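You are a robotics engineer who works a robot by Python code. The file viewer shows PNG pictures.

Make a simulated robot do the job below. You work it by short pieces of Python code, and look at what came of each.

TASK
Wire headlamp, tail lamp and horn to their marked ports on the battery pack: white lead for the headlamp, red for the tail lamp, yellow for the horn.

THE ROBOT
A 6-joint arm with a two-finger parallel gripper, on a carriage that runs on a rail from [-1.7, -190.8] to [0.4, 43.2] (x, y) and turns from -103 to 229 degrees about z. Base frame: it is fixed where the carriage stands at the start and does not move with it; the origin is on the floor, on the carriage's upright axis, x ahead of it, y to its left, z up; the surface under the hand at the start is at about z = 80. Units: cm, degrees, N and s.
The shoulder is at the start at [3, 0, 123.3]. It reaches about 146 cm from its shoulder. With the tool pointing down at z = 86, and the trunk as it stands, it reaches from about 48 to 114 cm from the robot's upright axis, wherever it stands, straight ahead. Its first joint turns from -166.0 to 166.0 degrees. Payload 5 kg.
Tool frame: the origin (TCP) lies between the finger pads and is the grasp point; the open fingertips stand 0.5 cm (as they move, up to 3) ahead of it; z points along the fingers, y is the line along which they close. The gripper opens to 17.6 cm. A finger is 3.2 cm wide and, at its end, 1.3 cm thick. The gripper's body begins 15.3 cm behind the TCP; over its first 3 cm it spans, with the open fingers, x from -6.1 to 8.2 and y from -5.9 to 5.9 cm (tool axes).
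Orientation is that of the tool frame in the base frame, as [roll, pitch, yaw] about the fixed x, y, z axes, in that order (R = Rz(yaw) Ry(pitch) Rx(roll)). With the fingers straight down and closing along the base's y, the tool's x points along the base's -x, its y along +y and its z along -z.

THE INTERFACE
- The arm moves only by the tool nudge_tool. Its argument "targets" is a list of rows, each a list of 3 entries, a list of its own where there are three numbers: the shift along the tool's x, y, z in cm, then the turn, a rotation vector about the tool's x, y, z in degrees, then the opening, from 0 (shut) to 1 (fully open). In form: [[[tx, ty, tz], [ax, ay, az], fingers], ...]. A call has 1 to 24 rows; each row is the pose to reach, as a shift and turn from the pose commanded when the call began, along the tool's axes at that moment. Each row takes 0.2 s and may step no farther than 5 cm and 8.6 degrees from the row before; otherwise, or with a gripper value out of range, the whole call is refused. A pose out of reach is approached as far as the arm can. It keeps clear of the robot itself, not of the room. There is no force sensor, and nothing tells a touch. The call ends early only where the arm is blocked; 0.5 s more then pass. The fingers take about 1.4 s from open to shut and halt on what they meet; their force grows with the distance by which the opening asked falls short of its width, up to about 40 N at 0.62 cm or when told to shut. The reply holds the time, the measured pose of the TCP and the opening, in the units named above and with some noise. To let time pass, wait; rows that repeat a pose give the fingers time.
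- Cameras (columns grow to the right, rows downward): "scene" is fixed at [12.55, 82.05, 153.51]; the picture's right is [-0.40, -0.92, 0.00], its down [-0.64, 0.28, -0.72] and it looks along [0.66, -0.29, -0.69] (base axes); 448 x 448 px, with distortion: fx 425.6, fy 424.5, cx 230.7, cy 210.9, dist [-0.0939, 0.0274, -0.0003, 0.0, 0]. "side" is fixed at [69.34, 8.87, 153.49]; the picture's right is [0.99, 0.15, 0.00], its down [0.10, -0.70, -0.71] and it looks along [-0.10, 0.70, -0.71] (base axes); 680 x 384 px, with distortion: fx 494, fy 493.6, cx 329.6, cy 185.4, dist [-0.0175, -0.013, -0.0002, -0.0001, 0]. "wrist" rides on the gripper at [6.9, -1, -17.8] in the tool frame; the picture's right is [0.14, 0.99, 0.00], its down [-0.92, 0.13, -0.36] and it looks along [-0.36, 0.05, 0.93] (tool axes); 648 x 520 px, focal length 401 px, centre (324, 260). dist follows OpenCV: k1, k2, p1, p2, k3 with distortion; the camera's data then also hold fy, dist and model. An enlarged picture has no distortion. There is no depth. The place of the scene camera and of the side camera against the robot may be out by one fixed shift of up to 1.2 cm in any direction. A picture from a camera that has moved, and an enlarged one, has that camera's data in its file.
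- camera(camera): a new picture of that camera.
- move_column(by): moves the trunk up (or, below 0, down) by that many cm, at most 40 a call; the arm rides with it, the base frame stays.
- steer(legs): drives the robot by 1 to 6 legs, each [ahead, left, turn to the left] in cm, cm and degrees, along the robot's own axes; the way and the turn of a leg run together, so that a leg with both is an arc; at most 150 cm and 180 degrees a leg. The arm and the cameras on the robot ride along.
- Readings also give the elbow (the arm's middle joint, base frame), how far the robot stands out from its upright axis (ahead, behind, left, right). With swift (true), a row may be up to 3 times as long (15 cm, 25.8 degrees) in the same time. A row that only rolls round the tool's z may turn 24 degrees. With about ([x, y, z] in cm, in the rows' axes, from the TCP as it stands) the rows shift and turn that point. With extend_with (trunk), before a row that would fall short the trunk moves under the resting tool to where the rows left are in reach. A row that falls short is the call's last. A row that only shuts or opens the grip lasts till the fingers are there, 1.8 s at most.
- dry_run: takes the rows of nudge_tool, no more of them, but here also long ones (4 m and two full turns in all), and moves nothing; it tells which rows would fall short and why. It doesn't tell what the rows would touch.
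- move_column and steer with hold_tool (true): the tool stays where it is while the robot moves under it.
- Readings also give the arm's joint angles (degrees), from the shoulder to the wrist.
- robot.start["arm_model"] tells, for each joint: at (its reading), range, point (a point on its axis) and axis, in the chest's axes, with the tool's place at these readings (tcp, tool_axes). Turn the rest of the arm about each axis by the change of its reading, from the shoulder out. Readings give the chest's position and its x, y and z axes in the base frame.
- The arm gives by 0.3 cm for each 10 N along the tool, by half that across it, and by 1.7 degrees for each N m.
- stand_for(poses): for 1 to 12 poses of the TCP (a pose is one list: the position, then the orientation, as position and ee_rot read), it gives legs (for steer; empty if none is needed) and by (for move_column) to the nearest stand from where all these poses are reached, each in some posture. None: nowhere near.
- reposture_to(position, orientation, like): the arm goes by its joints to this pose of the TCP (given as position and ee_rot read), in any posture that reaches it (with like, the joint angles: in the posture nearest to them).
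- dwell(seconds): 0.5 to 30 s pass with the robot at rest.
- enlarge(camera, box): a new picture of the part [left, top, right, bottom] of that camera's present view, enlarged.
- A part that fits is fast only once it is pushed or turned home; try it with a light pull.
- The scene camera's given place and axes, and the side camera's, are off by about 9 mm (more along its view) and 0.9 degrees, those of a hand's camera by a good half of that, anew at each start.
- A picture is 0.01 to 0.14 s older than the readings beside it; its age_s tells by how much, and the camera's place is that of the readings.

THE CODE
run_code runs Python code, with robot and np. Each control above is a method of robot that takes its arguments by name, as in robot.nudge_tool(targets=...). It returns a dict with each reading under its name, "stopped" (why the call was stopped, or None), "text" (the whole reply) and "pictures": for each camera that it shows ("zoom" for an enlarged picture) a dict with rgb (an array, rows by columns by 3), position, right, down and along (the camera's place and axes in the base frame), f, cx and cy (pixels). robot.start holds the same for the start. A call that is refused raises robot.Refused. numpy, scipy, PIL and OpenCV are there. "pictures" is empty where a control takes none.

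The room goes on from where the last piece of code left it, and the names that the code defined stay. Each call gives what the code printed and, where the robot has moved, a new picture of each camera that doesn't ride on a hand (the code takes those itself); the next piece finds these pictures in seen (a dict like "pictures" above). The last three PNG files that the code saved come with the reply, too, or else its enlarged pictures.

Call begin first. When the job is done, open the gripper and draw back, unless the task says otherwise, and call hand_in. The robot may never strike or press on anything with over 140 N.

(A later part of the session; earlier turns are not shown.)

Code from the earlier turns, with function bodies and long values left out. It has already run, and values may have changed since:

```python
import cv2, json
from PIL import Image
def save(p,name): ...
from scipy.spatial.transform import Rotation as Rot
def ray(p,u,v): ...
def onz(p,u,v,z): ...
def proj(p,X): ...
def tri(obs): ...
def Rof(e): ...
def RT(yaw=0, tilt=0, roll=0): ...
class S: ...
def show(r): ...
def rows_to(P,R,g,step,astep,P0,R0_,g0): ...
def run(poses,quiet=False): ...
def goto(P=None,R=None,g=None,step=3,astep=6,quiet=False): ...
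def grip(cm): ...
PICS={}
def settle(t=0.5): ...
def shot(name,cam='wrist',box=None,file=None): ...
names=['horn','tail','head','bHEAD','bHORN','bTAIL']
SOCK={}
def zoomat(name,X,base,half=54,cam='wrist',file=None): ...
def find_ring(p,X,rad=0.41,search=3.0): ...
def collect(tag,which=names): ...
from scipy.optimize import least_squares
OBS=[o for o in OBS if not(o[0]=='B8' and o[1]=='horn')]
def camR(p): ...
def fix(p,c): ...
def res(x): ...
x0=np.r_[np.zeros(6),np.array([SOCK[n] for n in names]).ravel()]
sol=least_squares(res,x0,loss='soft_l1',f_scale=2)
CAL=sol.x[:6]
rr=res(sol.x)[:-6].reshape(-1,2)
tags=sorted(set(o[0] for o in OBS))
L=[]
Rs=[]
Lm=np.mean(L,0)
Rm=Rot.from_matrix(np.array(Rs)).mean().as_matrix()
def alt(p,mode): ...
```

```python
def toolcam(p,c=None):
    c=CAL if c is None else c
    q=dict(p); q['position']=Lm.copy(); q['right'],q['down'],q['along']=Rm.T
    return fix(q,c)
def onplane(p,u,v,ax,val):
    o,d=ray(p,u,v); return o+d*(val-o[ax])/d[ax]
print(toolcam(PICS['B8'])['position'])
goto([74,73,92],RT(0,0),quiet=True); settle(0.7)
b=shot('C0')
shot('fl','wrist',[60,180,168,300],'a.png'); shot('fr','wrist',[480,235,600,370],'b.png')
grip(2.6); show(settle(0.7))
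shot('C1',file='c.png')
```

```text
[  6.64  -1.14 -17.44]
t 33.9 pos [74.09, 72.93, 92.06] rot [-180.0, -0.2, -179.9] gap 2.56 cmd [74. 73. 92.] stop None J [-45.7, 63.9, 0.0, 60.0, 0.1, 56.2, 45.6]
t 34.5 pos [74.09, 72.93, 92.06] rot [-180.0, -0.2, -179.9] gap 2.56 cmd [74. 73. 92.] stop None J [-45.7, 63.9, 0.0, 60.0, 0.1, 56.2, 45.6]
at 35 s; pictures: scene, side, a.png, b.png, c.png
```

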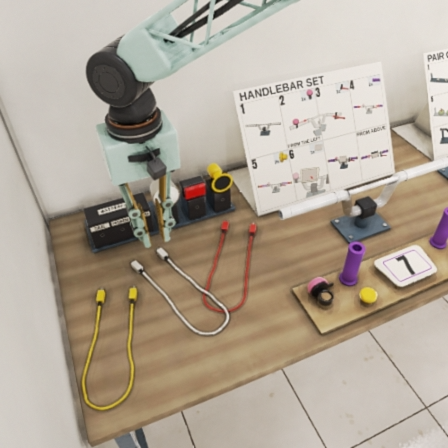

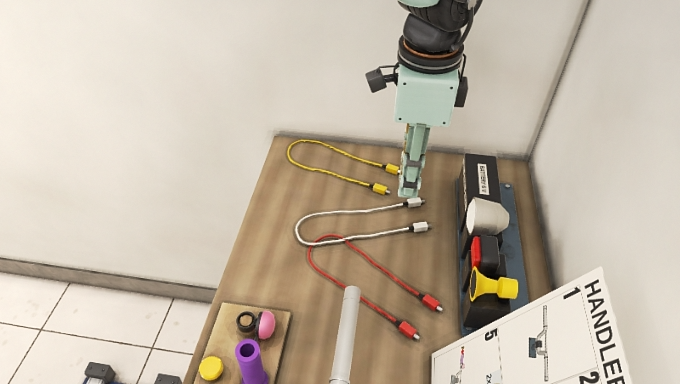

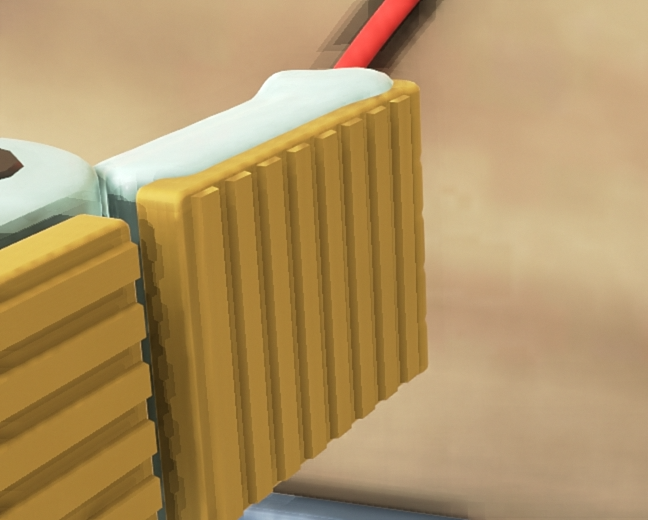

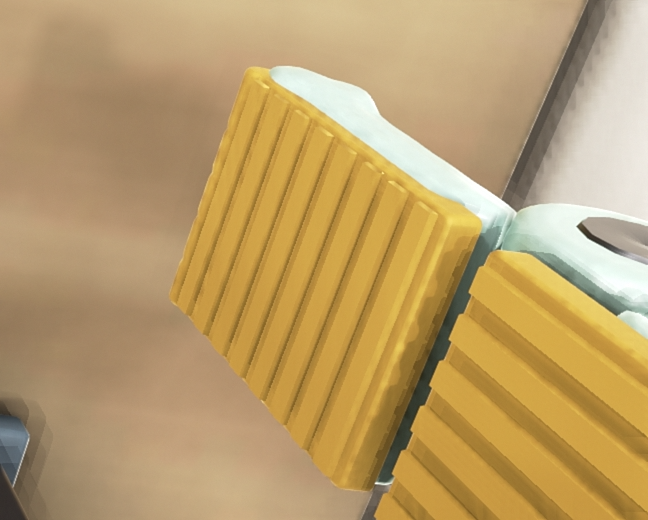

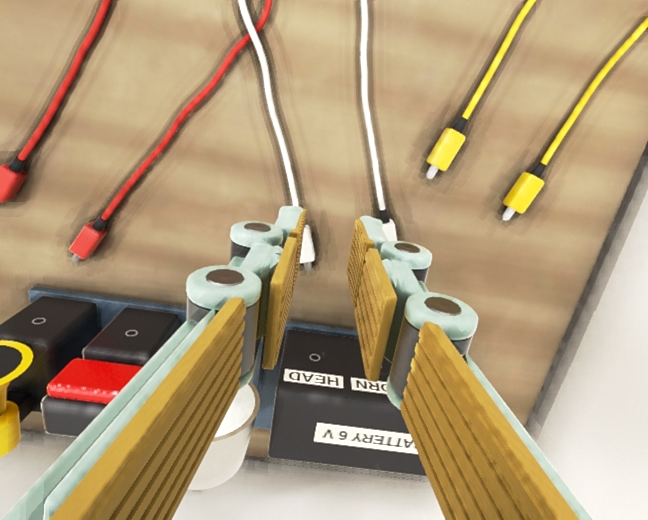

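```python
C2=np.array([-0.27,-0.22,0.38,-0.44,-0.27,-0.52])
for c in (CAL,C2,np.zeros(6)):
    fl=toolcam(PICS['fl'],c); fr=toolcam(PICS['fr'],c)
    print(fl['position'],[onplane(fl,*uv,1,-8.8) for uv in [(421,82),(429,368)]],[onplane(fr,*uv,1,8.8) for uv in [(246,66),(170,301)]])
shot('fn','wrist',[270,195,390,291],'a.png')
shot('sn','side',[370,130,470,240],'b.png')
shot('cn','scene',[110,195,190,275],'c.png')
```

```text
[  6.64  -1.14 -17.44] [array([ 1.57, -8.8 ,  0.  ]), array([-1.61, -8.8 ,  0.02])] [array([1.55, 8.8 , 0.17]), array([-1.65,  8.8 ,  0.06])]
[  7.    -1.16 -17.44] [array([ 1.85, -8.8 , -0.26]), array([-1.3 , -8.8 , -0.25])] [array([1.76, 8.8 , 0.32]), array([-1.46,  8.8 ,  0.18])]
[  6.97  -0.88 -17.87] [array([ 1.79, -8.8 ,  0.21]), array([-1.48, -8.8 ,  0.2 ])] [array([ 2.  ,  8.8 , -0.76]), array([-1.13,  8.8 , -0.83])]
at 35 s; pictures: a.png, b.png, c.png
```

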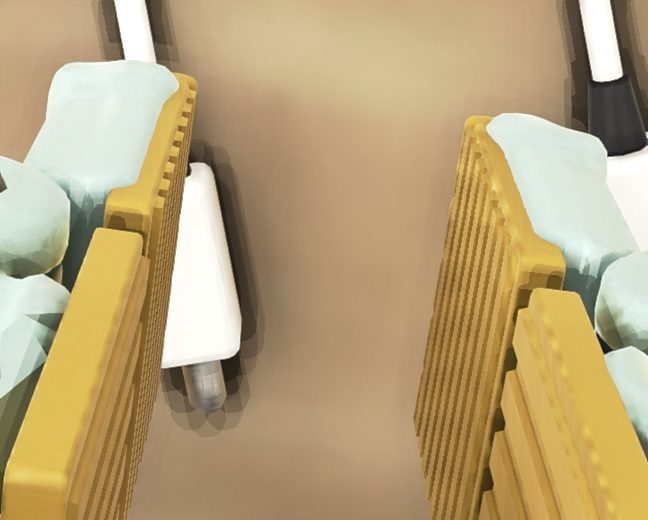

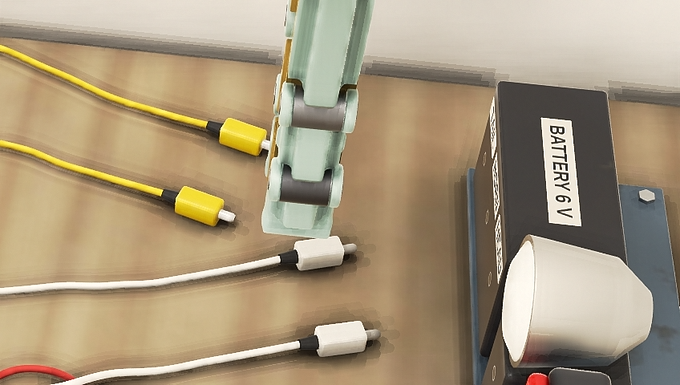

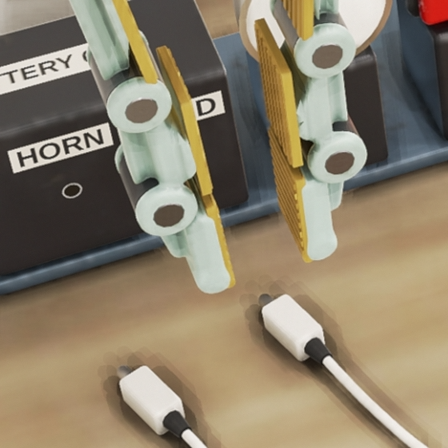

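```python
fn=toolcam(PICS['fn'])
print([onplane(fn,198,75,0,1.57),onplane(fn,466,115,0,1.57),onplane(fn,414,425,0,-1.62)],[onplane(fn,198,75,1,-1.28),onplane(fn,466,115,1,1.28),onplane(fn,414,425,1,1.28)])
# side camera rings
goto([72,68,100],quiet=True); settle()
SD=shot('SD','side')
def proj_d(p,X):
    d=np.array(X,float)-p['position']; z=d@p['along']; x=(d@p['right'])/z; y=(d@p['down'])/z
    if p.get('dist') is not None:
        k=p['dist']; r2=x*x+y*y; s=1+k[0]*r2+k[1]*r2*r2; x*=s; y*=s
    return np.array([p['cx']+p['f']*x,p['cy']+p.get('fy',p['f'])*y])
proj=proj_d
p1=shot('S1','side',[410,170,523,234],'a.png'); p2=shot('S2','side',[410,228,523,292],'b.png'); p3=shot('S3','side',[400,282,513,346],'c.png')
for k,p in (('S1',p1),('S2',p2),('S3',p3)): print(k,p['f'],[(n,np.round(proj(p,SOCK[n])).tolist()) for n in names])
```

```text
[array([ 1.57, -1.34,  2.54]), array([1.57, 1.22, 2.47]), array([-1.62,  1.25,  2.4 ])] [array([ 3.09, -1.28, -3.45]), array([1.44, 1.28, 2.96]), array([-1.73,  1.28,  2.66])]
S1 2955.6 [('horn', [327.0, 804.0]), ('tail', [318.0, 604.0]), ('head', [309.0, 414.0]), ('bHEAD', [302.0, 256.0]), ('bHORN', [297.0, 151.0]), ('bTAIL', [293.0, 53.0])]
S2 2946.0 [('horn', [327.0, 455.0]), ('tail', [317.0, 255.0]), ('head', [309.0, 66.0]), ('bHEAD', [301.0, -91.0]), ('bHORN', [297.0, -196.0]), ('bTAIL', [292.0, -293.0])]
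S3 2930.5 [('horn', [385.0, 132.0]), ('tail', [376.0, -67.0]), ('head', [367.0, -255.0]), ('bHEAD', [360.0, -412.0]), ('bHORN', [355.0, -516.0]), ('bTAIL', [351.0, -613.0])]
at 36 s; pictures: scene, side, a.png, b.png, c.png
```

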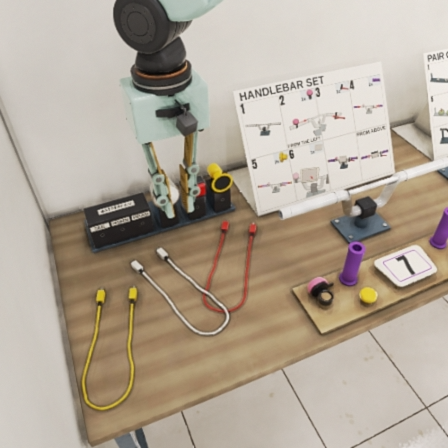

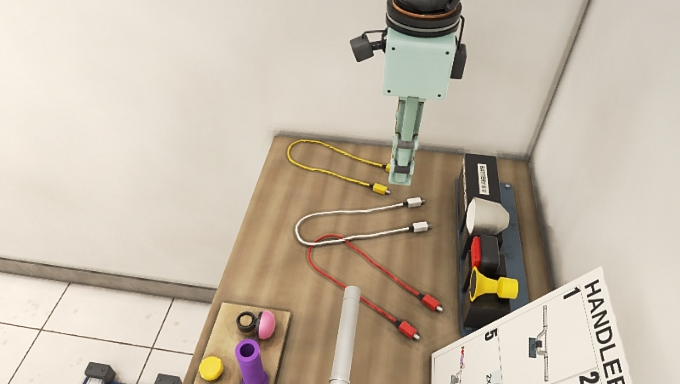

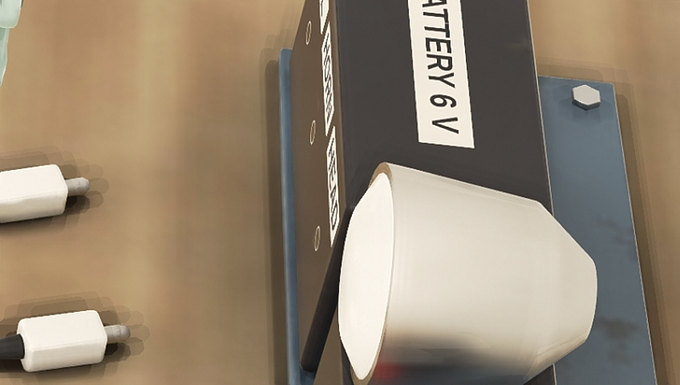

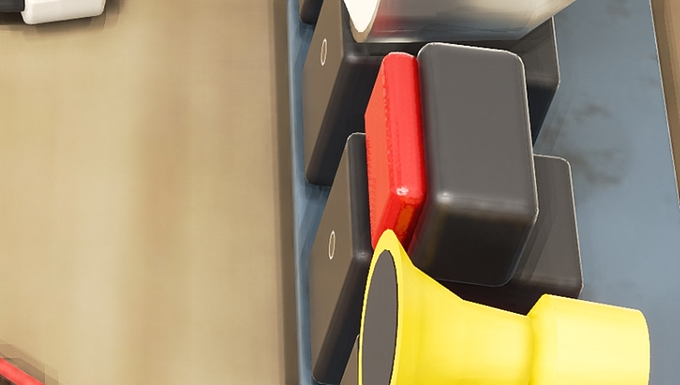

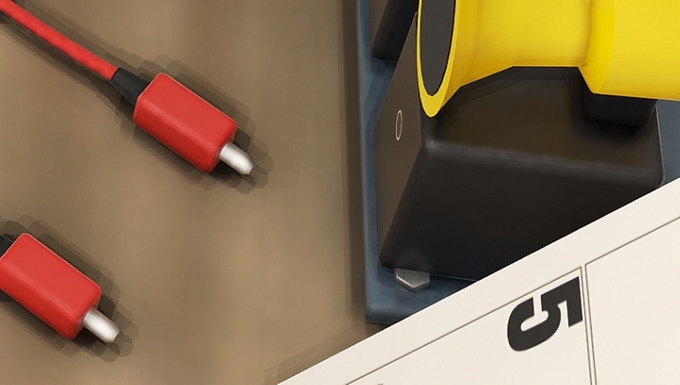

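```python
SOBS=[('S1',(308.3,33),SOCK['bTAIL']),('S1',(312.7,132.5),SOCK['bHORN']),('S1',(317.3,238.5),SOCK['bHEAD']),('S2',(324,52.5),SOCK['head']),('S2',(332.2,245),SOCK['tail']),('S3',(399,125),SOCK['horn'])]
def wz(name,X,half=54,file=None):
    b=fix(shot(name+'_'),CAL); p=zoomat(name,X,b,half,file=file); return fix(p,CAL)
w1=np.array([77.3,72.3,80.8])
goto([74,72,92],RT(0,0),g=0.6,quiet=True); settle(0.7); Pa=wz('Pa',w1,file='a.png')
goto([75,69,91],RT(70,20),quiet=True); settle(0.7); Pb=wz('Pb',w1,file='b.png')
goto([75,72,97],RT(0,0),quiet=True)
goto([76,74,91],RT(-70,10),quiet=True); settle(0.7); Pc=wz('Pc',w1,file='c.png')
```

```text
at 49 s; pictures: scene, side, a.png, b.png, c.png
```

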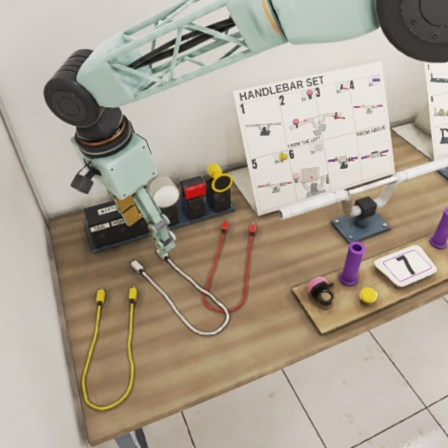

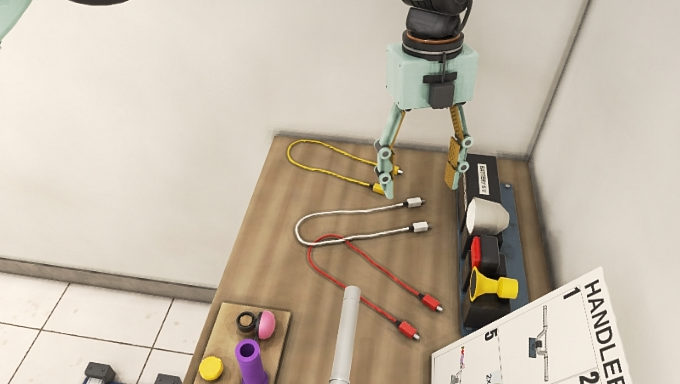

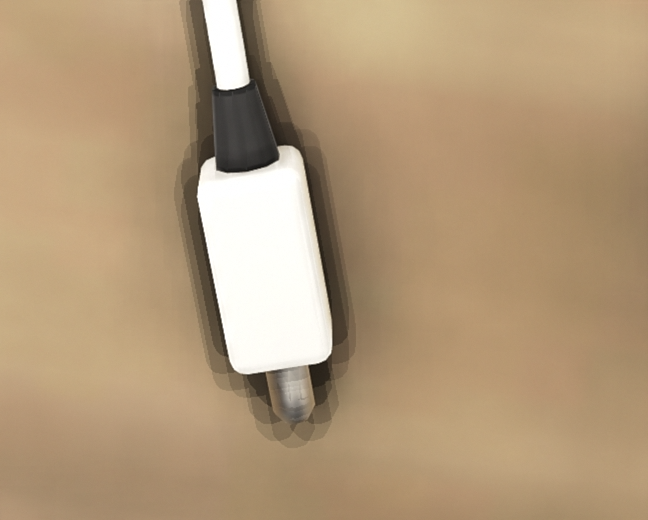

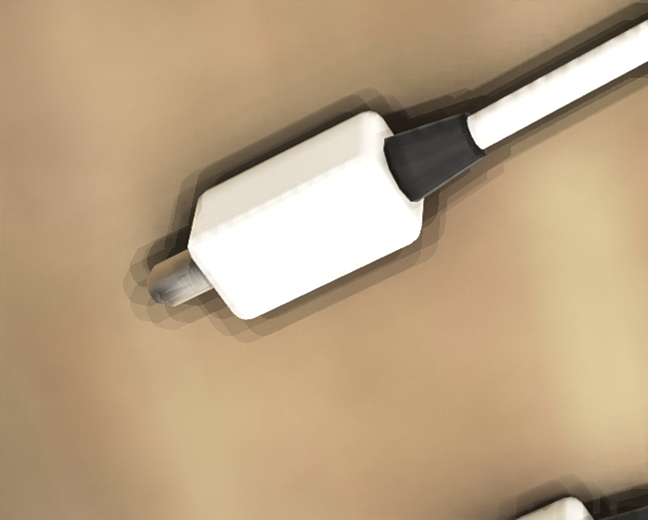

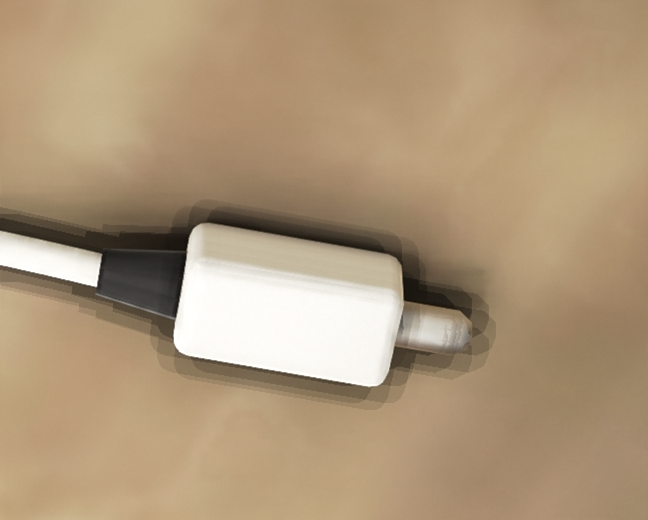

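```python
def mask_of(p,color):
    a=p['rgb'].astype(int); R_,G,B=a[...,0],a[...,1],a[...,2]
    if color=='w': m=(B>165)&(R_-B<45)
    if color=='r': m=(R_>110)&(R_>1.9*G)&(R_>1.9*B)|((R_>200)&(R_-G>70)&(abs(G-B)<30))
    if color=='y': m=(R_>130)&(G>110)&(G-B>75)
    return cv2.morphologyEx(m.astype(np.uint8),cv2.MORPH_OPEN,np.ones((5,5),np.uint8))
ANG=np.radians(np.arange(0,360,10)); DIRS=np.c_[np.cos(ANG),np.sin(ANG)]
def support(p,color,uv,opening=0):
    m=mask_of(p,color)
    if opening: m=cv2.morphologyEx(m,cv2.MORPH_OPEN,cv2.getStructuringElement(cv2.MORPH_ELLIPSE,(opening,opening)))
    n,lab,st,cen=cv2.connectedComponentsWithStats(m)
    i=min([i for i in range(1,n) if st[i,4]>1500],key=lambda i:np.linalg.norm(cen[i]-uv))
    ys,xs=np.nonzero(lab==i); pts=np.c_[xs,ys]+0.5
    return (pts@DIRS.T).max(0)+0.5
SG=np.array([[a,b,c] for a in(-1,1) for b in(-1,1) for c in(-1,1)])
def msupport(p,C,R,dim,rad):
    pts=C+(SG*(np.array(dim)/2-rad))@R.T
    uv=np.array([proj(p,X) for X in pts]); rp=rad*p['f']/((pts-p['position'])@p['along'])
    return (uv@DIRS.T+rp[:,None]).max(0)
sup=[support(Pa,'w',(265,260),25),support(Pb,'w',(300,220),25),support(Pc,'w',(290,300),25)]
tips=[(295,419),(149,293),(473,333)]
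def rf(x):
    C=x[:3]; R=Rot.from_euler('z',x[3],degrees=True).as_matrix(); o=[]
    for i,(p,s) in enumerate(zip((Pa,Pb,Pc),sup)):
        o+=list(msupport(p,C,R,x[4:7],x[7])+DIRS@x[8+2*i:10+2*i]-s)
    return np.r_[o,x[8:]/3]
s=least_squares(rf,np.r_[w1,15,2.5,1.4,1.2,0.15,np.zeros(6)],loss='soft_l1'); print(s.x,rf(s.x).std())
print('tip',tri([(p,*t) for p,t in zip((Pa,Pb,Pc),tips)]))
print('boot end',tri([(p,*t) for p,t in zip((Pa,Pb,Pc),[(234,88),(477,132),(100,272)])]))
print('pin dia',44/Pa['f']*np.linalg.norm(w1-Pa['position']))
```

```text
[77.31 71.37 80.84 17.81  2.59  1.34  1.28  0.28 18.38 12.4   1.6  22.88  0.56 -5.38] 4.495505845825681
tip (array([79.44, 72.31, 80.86]), [0.057, 0.06, 0.107])
boot end (array([75.13, 70.89, 80.9 ]), [0.09, 0.021, 0.102])
pin dia 0.5567686685486263
at 49 s; pictures: none, as the robot has not moved
```

```python
def mask_of(p,color):
    a=p['rgb'].astype(int); R_,G,B=a[...,0],a[...,1],a[...,2]
    if color=='w': m=(B>140)&(R_-B<38)
    if color=='r': m=(R_>110)&(R_>1.9*G)&(R_>1.9*B)|((R_>200)&(R_-G>70)&(abs(G-B)<30))
    if color=='y': m=(R_>130)&(G>110)&(G-B>75)
    return cv2.morphologyEx(m.astype(np.uint8),cv2.MORPH_OPEN,np.ones((5,5),np.uint8))
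polys=[[(198,190),(201,165),(210,157),(288,145),(300,150),(303,162),(333,340),(331,355),(322,363),(247,374),(235,370),(229,358)],
[(188,243),(197,203),(204,192),(364,112),(374,111),(383,119),(423,200),(421,232),(415,240),(251,318),(243,319),(234,312)],
[(174,342),(189,235),(194,226),(203,223),(392,255),(401,262),(404,296),(388,375),(382,384),(373,386),(184,355),(176,350)]]
sup=[(np.array(q)@DIRS.T).max(0) for q in polys]
def rf(x):
    C=x[:3]; R=Rot.from_euler('z',x[3],degrees=True).as_matrix(); o=[]
    for i,(p,s) in enumerate(zip((Pa,Pb,Pc),sup)):
        o+=list(msupport(p,C,R,x[4:7],x[7])+DIRS@x[8+2*i:10+2*i]-s)
    return np.r_[o,x[8:]/3]
s=least_squares(rf,np.r_[w1,15,2.5,1.4,1.2,0.15,np.zeros(6)],loss='soft_l1'); print(s.x,rf(s.x).std())
C=s.x[:3]; a=np.array([np.cos(np.radians(s.x[3])),np.sin(np.radians(s.x[3])),0])
for i,(p,t) in enumerate(zip((Pa,Pb,Pc),tips)):
    for L_ in (2.15,2.2,2.25,2.3): print(i,L_,proj(p,C+a*L_)+s.x[8+2*i:10+2*i],t)
```

```text
[ 77.33  71.68  80.88  18.35   2.58   1.29   1.22   0.16  -6.36   2.15  -1.63  -4.26 -12.43  -0.31] 1.2385460830312913
0 2.15 [296.01 414.16] (295, 419)
0 2.2 [296.67 417.67] (295, 419)
0 2.25 [297.34 421.18] (295, 419)
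0 2.3 [298.01 424.68] (295, 419)
1 2.15 [157.94 289.46] (149, 293)
1 2.2 [154.57 291.12] (149, 293)
1 2.25 [151.2  292.78] (149, 293)
1 2.3 [147.84 294.43] (149, 293)
2 2.15 [463.82 334.28] (473, 333)
2 2.2 [467.87 334.97] (473, 333)
2 2.25 [471.93 335.66] (473, 333)
2 2.3 [475.99 336.35] (473, 333)
at 49 s; pictures: none, as the robot has not moved
```

```python
SOBS.append(('S1',(130,331),np.array([79.47,72.38,80.88])))
def rs(c):
    o=[]
    for k,uv,X in SOBS: o+=list(proj(fix(PICS[k],c),X)-uv)
    return np.r_[o,c[:3]/0.8,c[3:]/0.7]
s=least_squares(rs,np.zeros(6)); SCAL=s.x; print(SCAL,rs(SCAL)[:-6])
S1,S2,S3=[fix(PICS[k],SCAL) for k in('S1','S2','S3')]
print('head lens centre',onplane(S1,365,277,1,67.24))
print('horn mouth centre',onplane(S2,380,330,1,53.86))
B4=fix(PICS['B4'],CAL);B6=fix(PICS['B6'],CAL);B8=fix(PICS['B8'],CAL);B0=fix(PICS['B0'],CAL);B3=fix(PICS['B3'],CAL)
print('head',tri([(B4,393,339),(B6,175,215),(B8,265,349),(B0,290,322),(S1,365,277)]))
print('horn',tri([(B4,312,422),(B6,97,32),(B3,139,382),(B0,128,295)]))
for z in (87,88,89,90,91):
    print(z,'tail lens edges',onz(S2,372,245,z),onz(S2,366,115,z),onz(S2,396,190,z),onz(S2,385,58,z))
goto([75,72,98],RT(0,0),quiet=True); settle()
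b=shot('D0'); shot('D1','wrist',[130,270,380,470],'a.png')
```

```text
[-0.26  0.18  1.7  -0.4   0.12 -0.48] [-0.01 -0.01 -0.19  0.   -0.31  0.36 -0.57 -0.4  -0.45 -0.2   0.29  0.21  1.28  0.05]
head lens centre [84.53 67.24 90.17]
horn mouth centre [84.27 53.86 90.18]
head (array([84.72, 67.18, 90.41]), [0.132, 0.114, 0.081, 0.074, 0.249])
horn (array([84.45, 53.85, 89.96]), [0.194, 0.148, 0.135, 0.107])
87 tail lens edges [84.99 58.81 87.  ] [85.04 63.22 87.  ] [85.72 60.75 87.  ] [85.68 65.37 87.  ]
88 tail lens edges [84.74 58.06 88.  ] [84.8  62.41 88.  ] [85.47 59.97 88.  ] [85.42 64.51 88.  ]
89 tail lens edges [84.49 57.31 89.  ] [84.55 61.59 89.  ] [85.21 59.19 89.  ] [85.16 63.66 89.  ]
90 tail lens edges [84.25 56.56 90.  ] [84.3  60.77 90.  ] [84.95 58.41 90.  ] [84.9  62.81 90.  ]
91 tail lens edges [84.   55.81 91.  ] [84.05 59.95 91.  ] [84.69 57.63 91.  ] [84.65 61.96 91.  ]
at 52 s; pictures: scene, side, a.png
```

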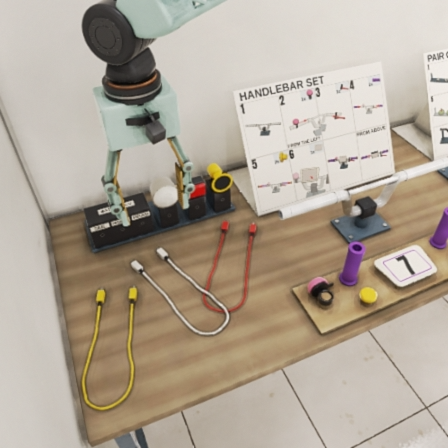

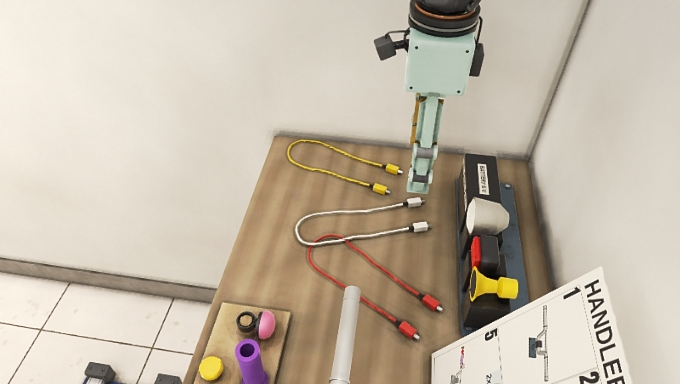

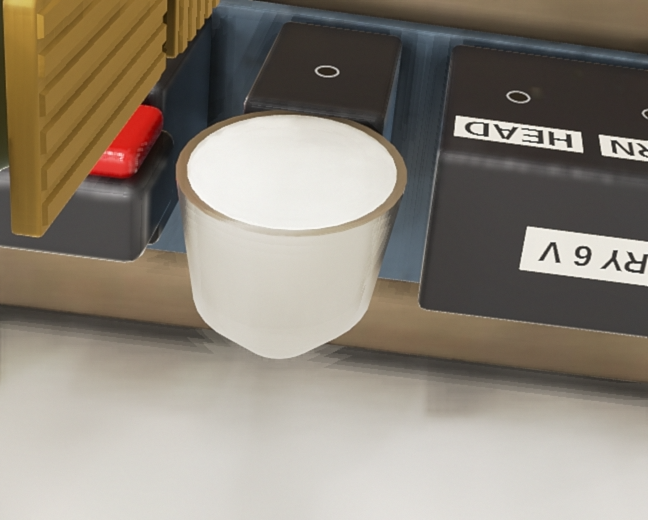

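```python
goto([66,66,108],g=3.2/17.6,quiet=True); settle()
SC=shot('SC','scene')
COBS=[]
for n in names:
    p=zoomat('SC'+n,SOCK[n],SC,37.5,'scene'); c=find_ring(p,SOCK[n],search=6); print(n,c,proj(p,SOCK[n]))
    if c is not None: COBS.append(('SC'+n,c,SOCK[n]))
def rs(c):
    o=[]
    for k,uv,X in COBS: o+=list(proj(fix(PICS[k],c),X)-uv)
    return np.r_[o,c[:3]/0.8,c[3:]/0.7]
s=least_squares(rs,np.zeros(6)); CCAL=s.x; print(CCAL,rs(CCAL)[:-6])
cn=fix(PICS['cn'],CCAL); sn=fix(PICS['sn'],SCAL); T=PICS['cn']['tcp']; print(T)
print('scene: pad tips',[onplane(cn,*uv,0,T[0]-1.55)-T for uv in [(233,286),(213,293),(307,262),(322,260)]])
print('side', [onplane(sn,*uv,1,T[1]-1.28-1.1)-T for uv in [(263,231),(329,238)]])
print('white tip in scene',proj(cn,[79.47,72.38,80.88]))
def ax(yaw): return np.array([np.cos(np.radians(yaw)),np.sin(np.radians(yaw)),0])
w1=np.array([77.35,71.72,80.88]); yaw=18.3
G=w1-1.0*ax(yaw)
goto([G[0],G[1],90],RT(yaw),quiet=True); goto([G[0],G[1],85.5],step=1.5,quiet=True); show(settle())
shot('g0','wrist',[260,190,410,310],'a.png')
zoomat('g0s',w1,fix(SD,SCAL),57,'side','b.png'); zoomat('g0c',w1+[0,0,2],fix(SC,CCAL),37.5,'scene','c.png')
```

```text
horn [249.61 255.9 ] [224.84 223.83]
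tail [247.37 258.25] [224.26 224.38]
head [247.55 259.21] [226.64 223.38]
bHEAD [242.64 263.89] [223.73 226.1 ]
bHORN [244.42 262.57] [226.67 223.39]
bTAIL [242.88 261.05] [226.88 221.13]
[-0.34 -0.49  1.48  0.48 -0.4   0.39] [-0.21  0.07 -0.24  0.1   0.06  0.11  0.19 -0.1  -0.07 -0.31  0.22  0.11]
[74.09 72.93 92.06]
scene: pad tips [array([-1.55,  1.32, -2.63]), array([-1.55,  2.07, -2.67]), array([-1.55, -1.47, -2.6 ]), array([-1.55, -2.02, -2.74])]
side [array([-1.81, -2.38, -2.47]), array([ 1.47, -2.38, -2.44])]
white tip in scene [259.76 295.76]
t 57.3 pos [76.54, 71.31, 85.74] rot [-179.9, 0.1, -161.7] gap 3.16 cmd [76.4  71.41 85.5 ] stop None J [-44.2, 68.1, 0.0, 58.5, 0.0, 53.3, 25.8]
at 57 s; pictures: scene, side, a.png, b.png, c.png
```

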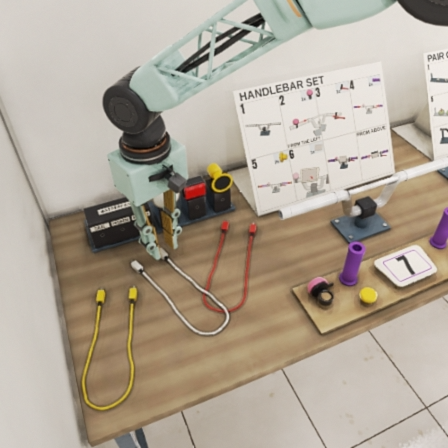

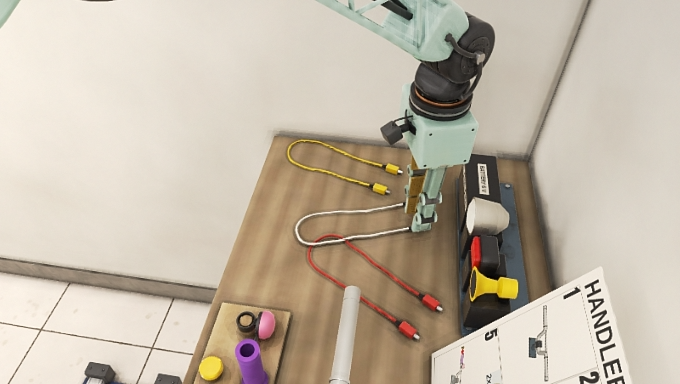

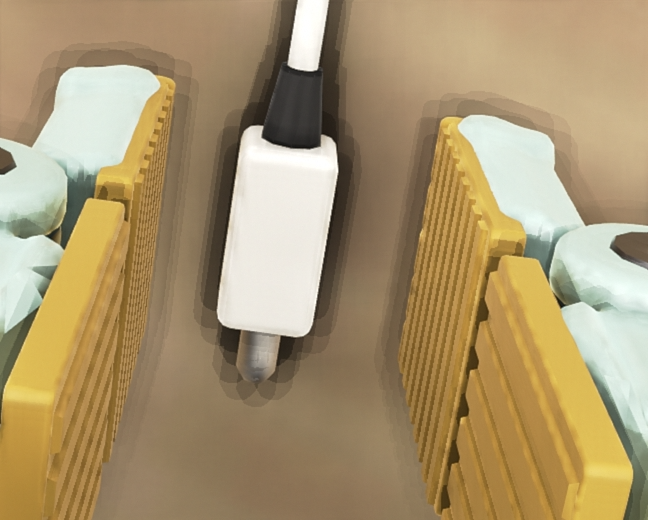

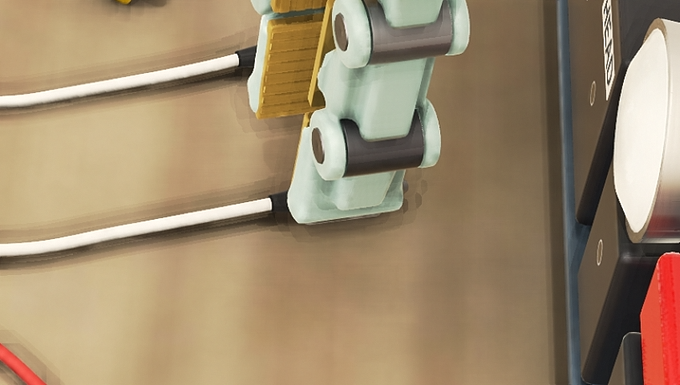

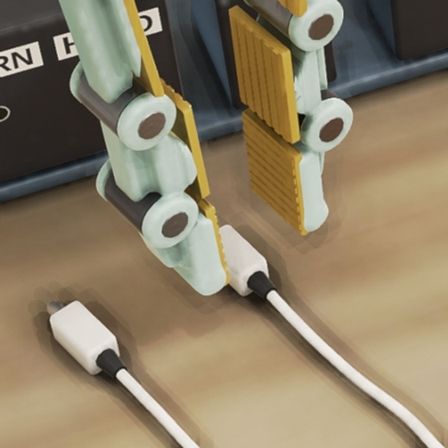

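```python
def plug_from(p,tip,boot,z=80.88):
    q=fix(p,CAL); T=onz(q,*tip,z); B=onz(q,*boot,z); d=T-B; L=np.linalg.norm(d); d/=L
    yaw=np.degrees(np.arctan2(d[1],d[0])); C=T-2.25*d
    print('tip',T,'len',round(L,2),'yaw',round(yaw,1),'centre',C,' rel tool',Rof(p['rot']).T@(C-p['tcp']))
    return C,yaw
C,yaw=plug_from(PICS['g0'],(255,381),(305,68))
def gotom(P,R=None,tol=0.08,n=2,step=1.5):
    # go so that the measured pose is P
    goto(np.array(P)+S.off,R,step=step,quiet=True); r=settle()
    for i in range(n):
        e=np.array(P)-r['position']
        if np.linalg.norm(e)<tol: break
        goto(S.P+e*0.9,quiet=True); r=settle()
    S.off=S.P-np.array(r['position']); show(r); return r
S.off=S.P-np.array(S.last['position'])
G=C-1.0*ax(yaw)
gotom([G[0],G[1],83.2],RT(yaw),n=1)
shot('g1','wrist',[260,190,410,310],'a.png')
zoomat('g1s',w1,fix(SD,SCAL),57,'side','b.png'); zoomat('g1c',w1+[0,0,2],fix(SC,CCAL),37.5,'scene','c.png')
```

```text
tip [79.44 72.36 80.88] len 4.53 yaw 18.0 centre [77.3  71.66 80.88]  rel tool [-0.82  0.1   4.86]
t 59.5 pos [76.46, 71.39, 83.01] rot [-179.9, 0.0, -162.1] gap 3.16 cmd [76.28 71.39 83.02] stop None J [-44.2, 69.7, 0.0, 58.1, 0.0, 52.2, 26.3]
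at 60 s; pictures: scene, side, a.png, b.png, c.png
```

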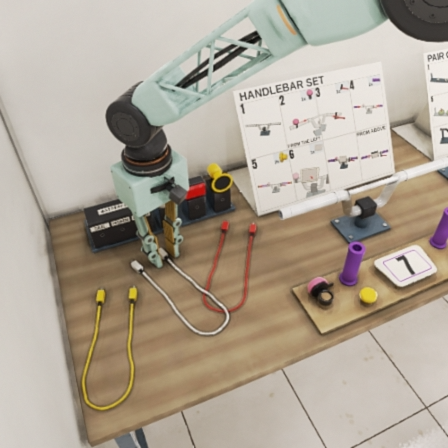

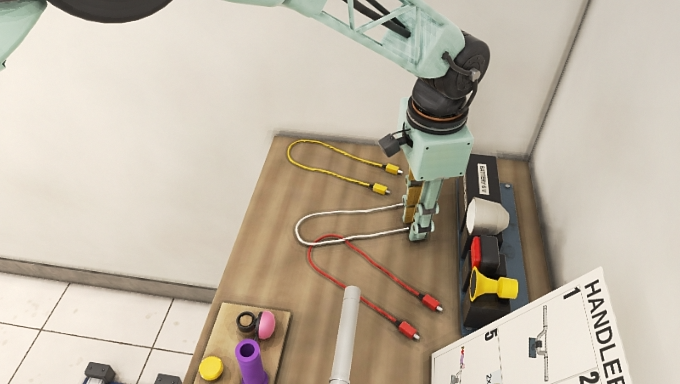

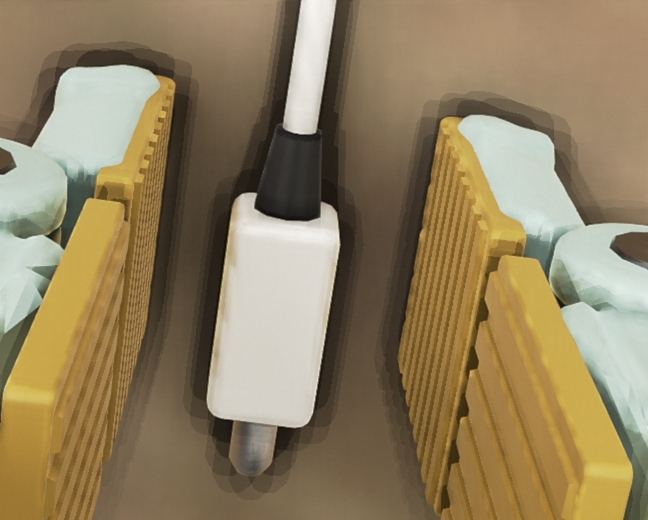

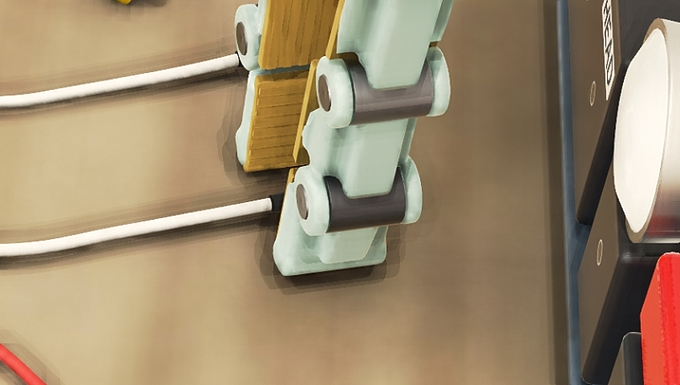

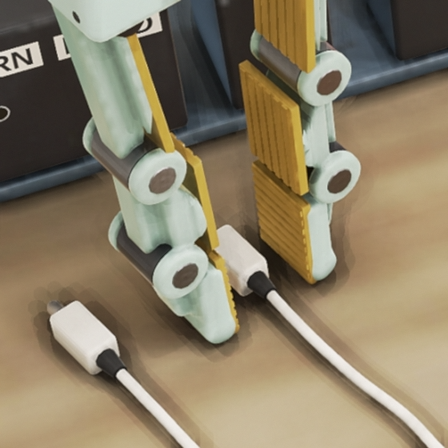

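```python
plug_from(PICS['g1'],(250,475),(300,131))
goto(S.P+np.array([0,0,0.15])-0.1*ax(yaw),quiet=True); settle()
shot('g2','wrist',[275,205,383,292])
grip(0); show(settle())
shot('g3','wrist',[275,215,383,302],'a.png')
goto(S.P+[0,0,3.9],step=1); show(settle())
shot('g4','wrist',[275,215,383,302],'b.png')
zoomat('g4s',S.P+[2,0,-2],fix(SD,SCAL),57,'side','c.png')
```

```text
tip [79.49 72.38 80.88] len 4.54 yaw 18.4 centre [77.36 71.67 80.88]  rel tool [-0.94 -0.01  2.13]
t 61.4 pos [76.33, 71.3, 83.3] rot [-179.9, 0.0, -162.1] gap 1.28 cmd [76.19 71.36 83.17] stop None J [-44.2, 69.5, 0.0, 58.4, 0.0, 52.2, 26.4]
t 61.9 pos [76.33, 71.3, 83.3] rot [-179.9, 0.0, -162.1] gap 1.28 cmd [76.19 71.36 83.17] stop None J [-44.2, 69.5, 0.0, 58.4, 0.0, 52.2, 26.4]
t 63.2 pos [76.3, 71.29, 87.12] rot [-179.9, 0.0, -162.1] gap 1.28 cmd [76.19 71.36 87.07] stop None J [-44.2, 67.0, 0.0, 59.0, 0.0, 54.0, 26.4]
t 63.7 pos [76.3, 71.29, 87.11] rot [-179.9, 0.0, -162.1] gap 1.28 cmd [76.19 71.36 87.07] stop None J [-44.2, 67.1, 0.0, 59.0, 0.0, 54.0, 26.4]
at 64 s; pictures: scene, side, a.png, b.png, c.png
```

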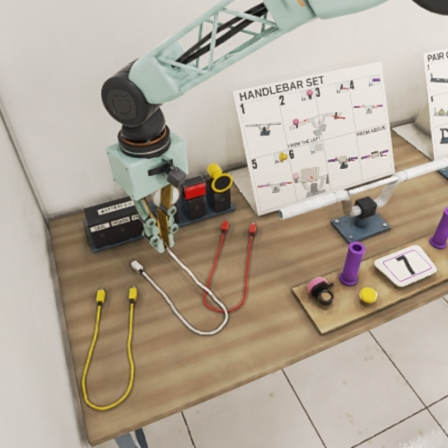

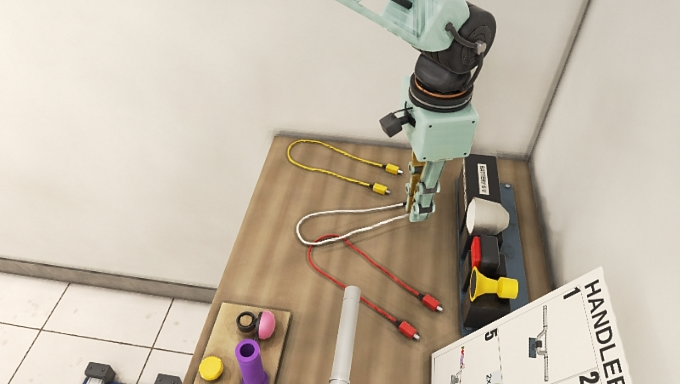

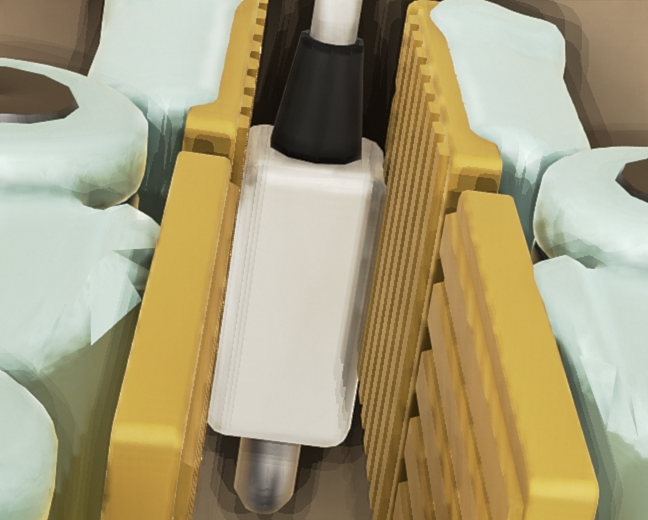

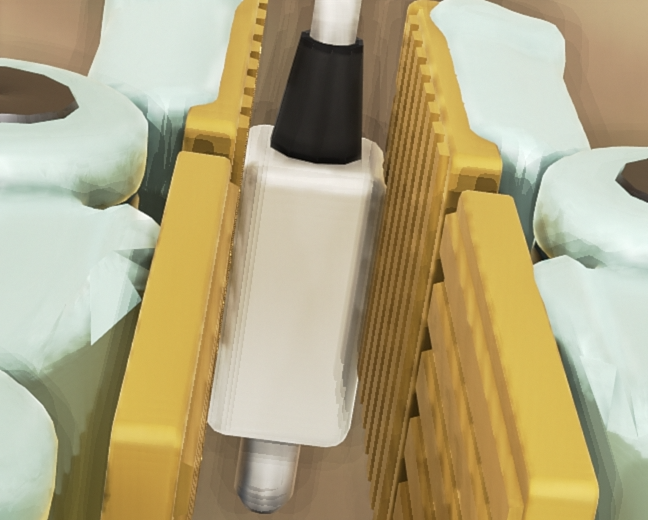

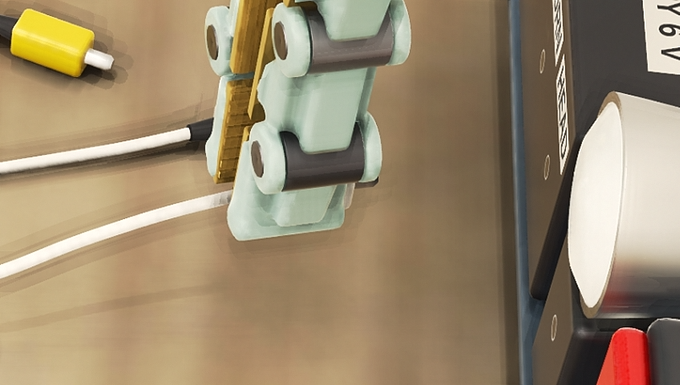

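```python
NY=-0.3; N=ax(NY)
def tip_tool(p,uv,z): # centre of the pin's ball end, in the tool frame
    return onplane(toolcam(p),*uv,2,z)
TB=tip_tool(PICS['g4'],(265,485),2.35); print(TB, onz(fix(PICS['g3'],CAL),265,485,80.88)-PICS['g3']['tcp'])
def pose_for(sock,standoff): # TCP so that the ball centre is standoff+0.275 before the face
    return SOCK[sock]-N*(standoff+0.275)-RT(NY)@TB
goto(pose_for('head',2.0)+S.off,RT(NY),step=1.5,astep=4,quiet=True)
gotom(pose_for('head',0.5),n=1,step=0.6)
def look(sock,tag):
    w=shot(tag+'w','wrist',[266,262,374,349],'a.png')
    s=zoomat(tag+'s',SOCK[sock]-N*1.5+[0,0,0.3],fix(SD,SCAL),57,'side')
    c=shot(tag+'side','side') if False else None
    im=s['rgb'][92:292,190:490]; Image.fromarray(cv2.resize(im,None,fx=3,fy=3,interpolation=cv2.INTER_CUBIC)).save('b.png')
    print('socket predicted: wrist',proj(fix(w,CAL),SOCK[sock]),'side(crop)',(proj(fix(s,SCAL),SOCK[sock])-[190,92])*3)
    return w,s
w,s=look('head','h1')
```

```text
[-3.15 -0.03  2.35] [ 2.86  0.8  -2.42]
t 67.7 pos [80.6, 67.37, 87.11] rot [179.9, 0.2, 179.8] gap 1.28 cmd [80.49 67.35 87.03] stop None J [-41.0, 67.4, 0.0, 58.2, -0.1, 54.2, 41.1]
socket predicted: wrist [300.66 276.39] side(crop) [588.22 338.08]
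at 68 s; pictures: scene, side, a.png, b.png
```

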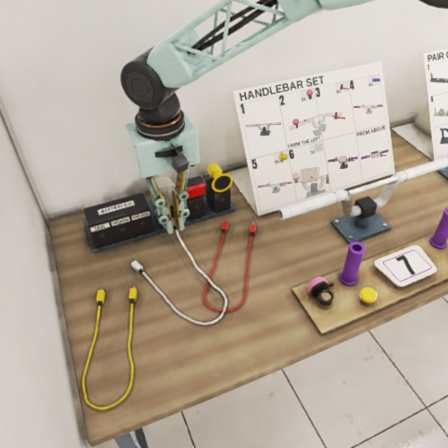

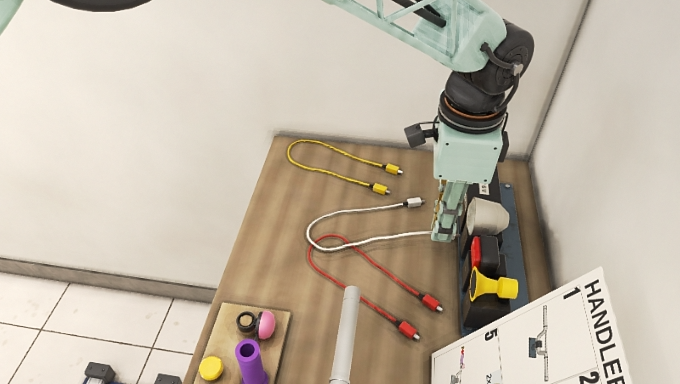

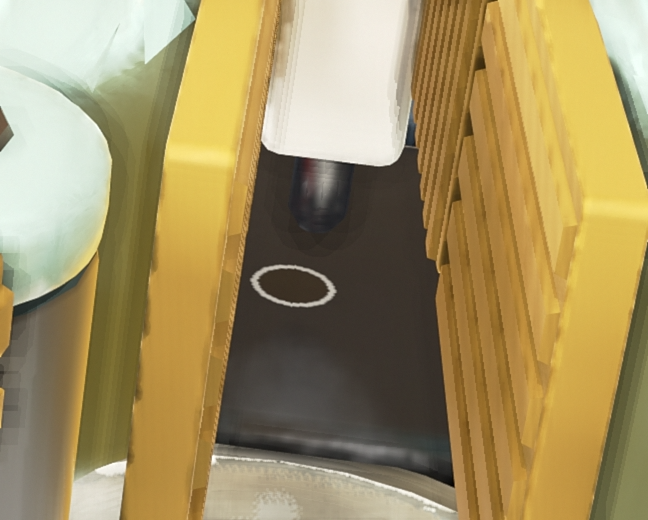

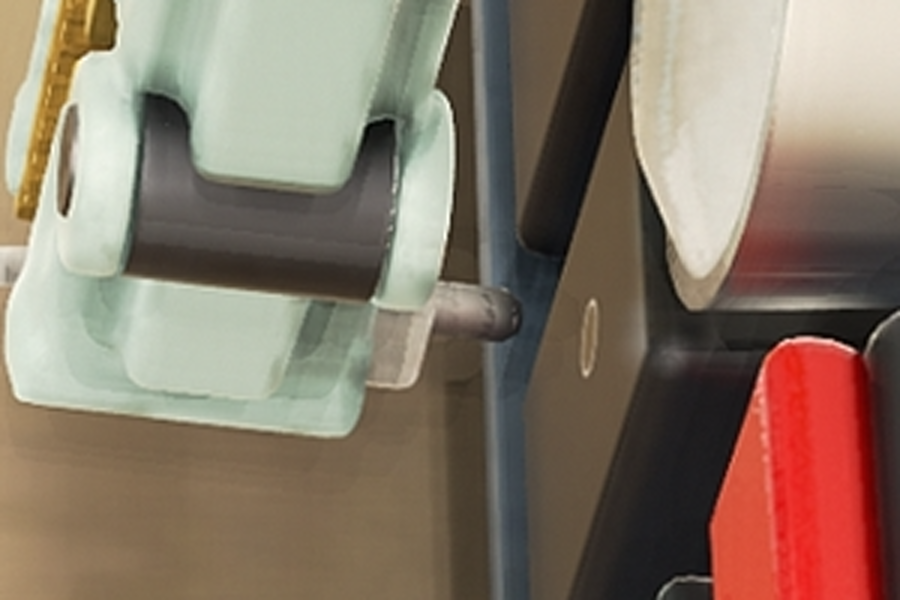

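```python
def rel(sock,w,bw,sw,s,bs,ss):
    X=SOCK[sock]; W=fix(w,CAL); Sd=fix(s,SCAL)
    def f(d):
        return np.r_[(proj(W,X+d)-proj(W,X)-(np.array(bw)-sw))/2,((proj(Sd,X+d)-proj(Sd,X))*3-(np.array(bs)-ss))/2]
    o=least_squares(f,np.zeros(3)); print('ball - socket',np.round(o.x,3),'res',f(o.x)); return o.x
d=rel('head',w,(319,203),(293.5,286),s,(494,313),(589,338))
```

```text
ball - socket [-0.93  0.11  0.08] res [-0.04 -0.25  0.25 -0.12]
at 68 s; pictures: none, as the robot has not moved
```

```python
goto(S.P+[0.45,-0.11,-0.08],quiet=True); show(settle())
w,s=look('head','h2')
```

```text
t 68.7 pos [80.93, 67.14, 86.86] rot [179.7, 0.3, 179.9] gap 1.28 cmd [80.94 67.24 86.95] stop None J [-40.8, 67.7, 0.0, 57.6, -0.1, 54.5, 40.9]
socket predicted: wrist [318.32 243.16] side(crop) [588.22 338.08]
at 69 s; pictures: scene, side, a.png, b.png
```

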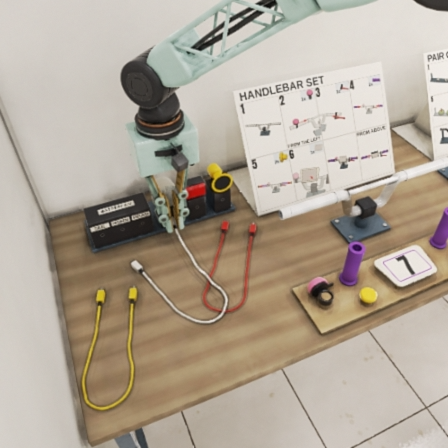

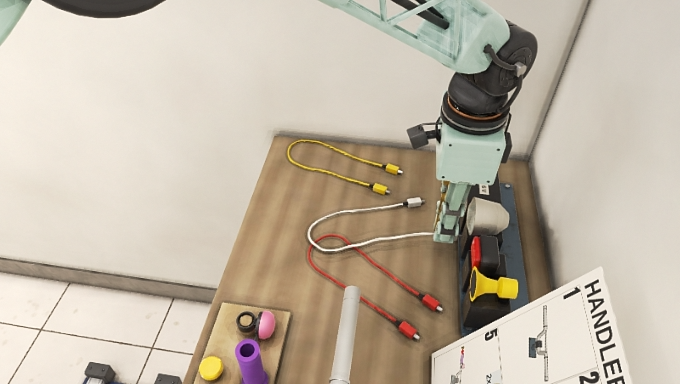

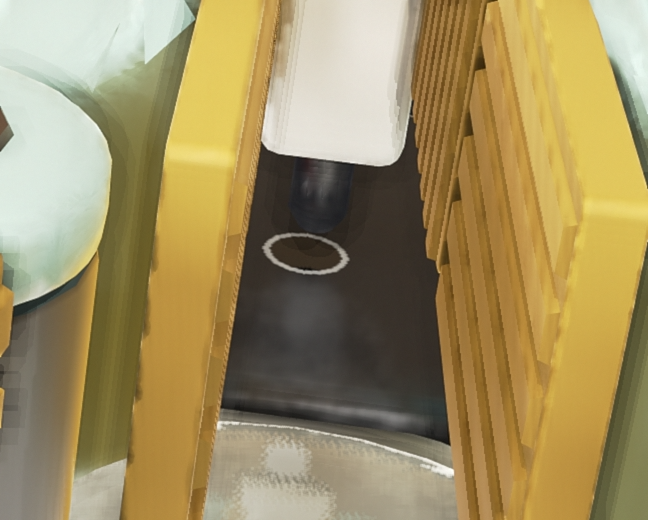

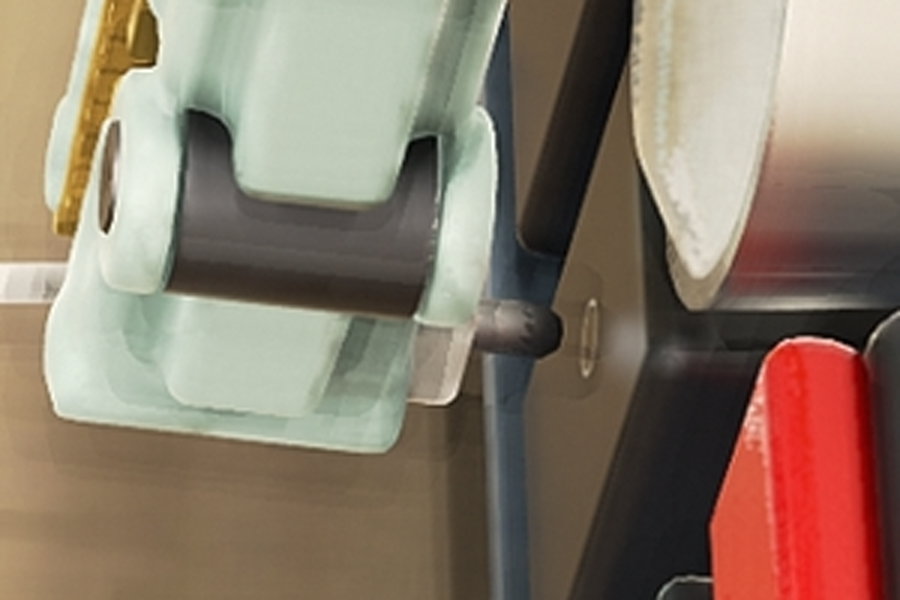

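```python
d=rel('head',w,(319,203),(305.5,254),s,(535,330),(589,338))
goto(S.P+[0.25,-d[1],-d[2]*0.8],quiet=True)
goto(S.P+N*0.5,step=0.15,quiet=True); show(settle())
w,s=look('head','h3')
```

```text
ball - socket [-0.52  0.05 -0.04] res [ 0.01  0.05 -0.04  0.02]
t 71.0 pos [81.59, 67.13, 87.13] rot [-179.9, 0.0, 179.8] gap 1.28 cmd [81.69 67.18 86.98] stop None J [-40.5, 68.4, 0.0, 55.7, 0.0, 56.0, 40.7]
socket predicted: wrist [333.65 195.81] side(crop) [588.22 338.08]
at 71 s; pictures: scene, side, a.png, b.png
```

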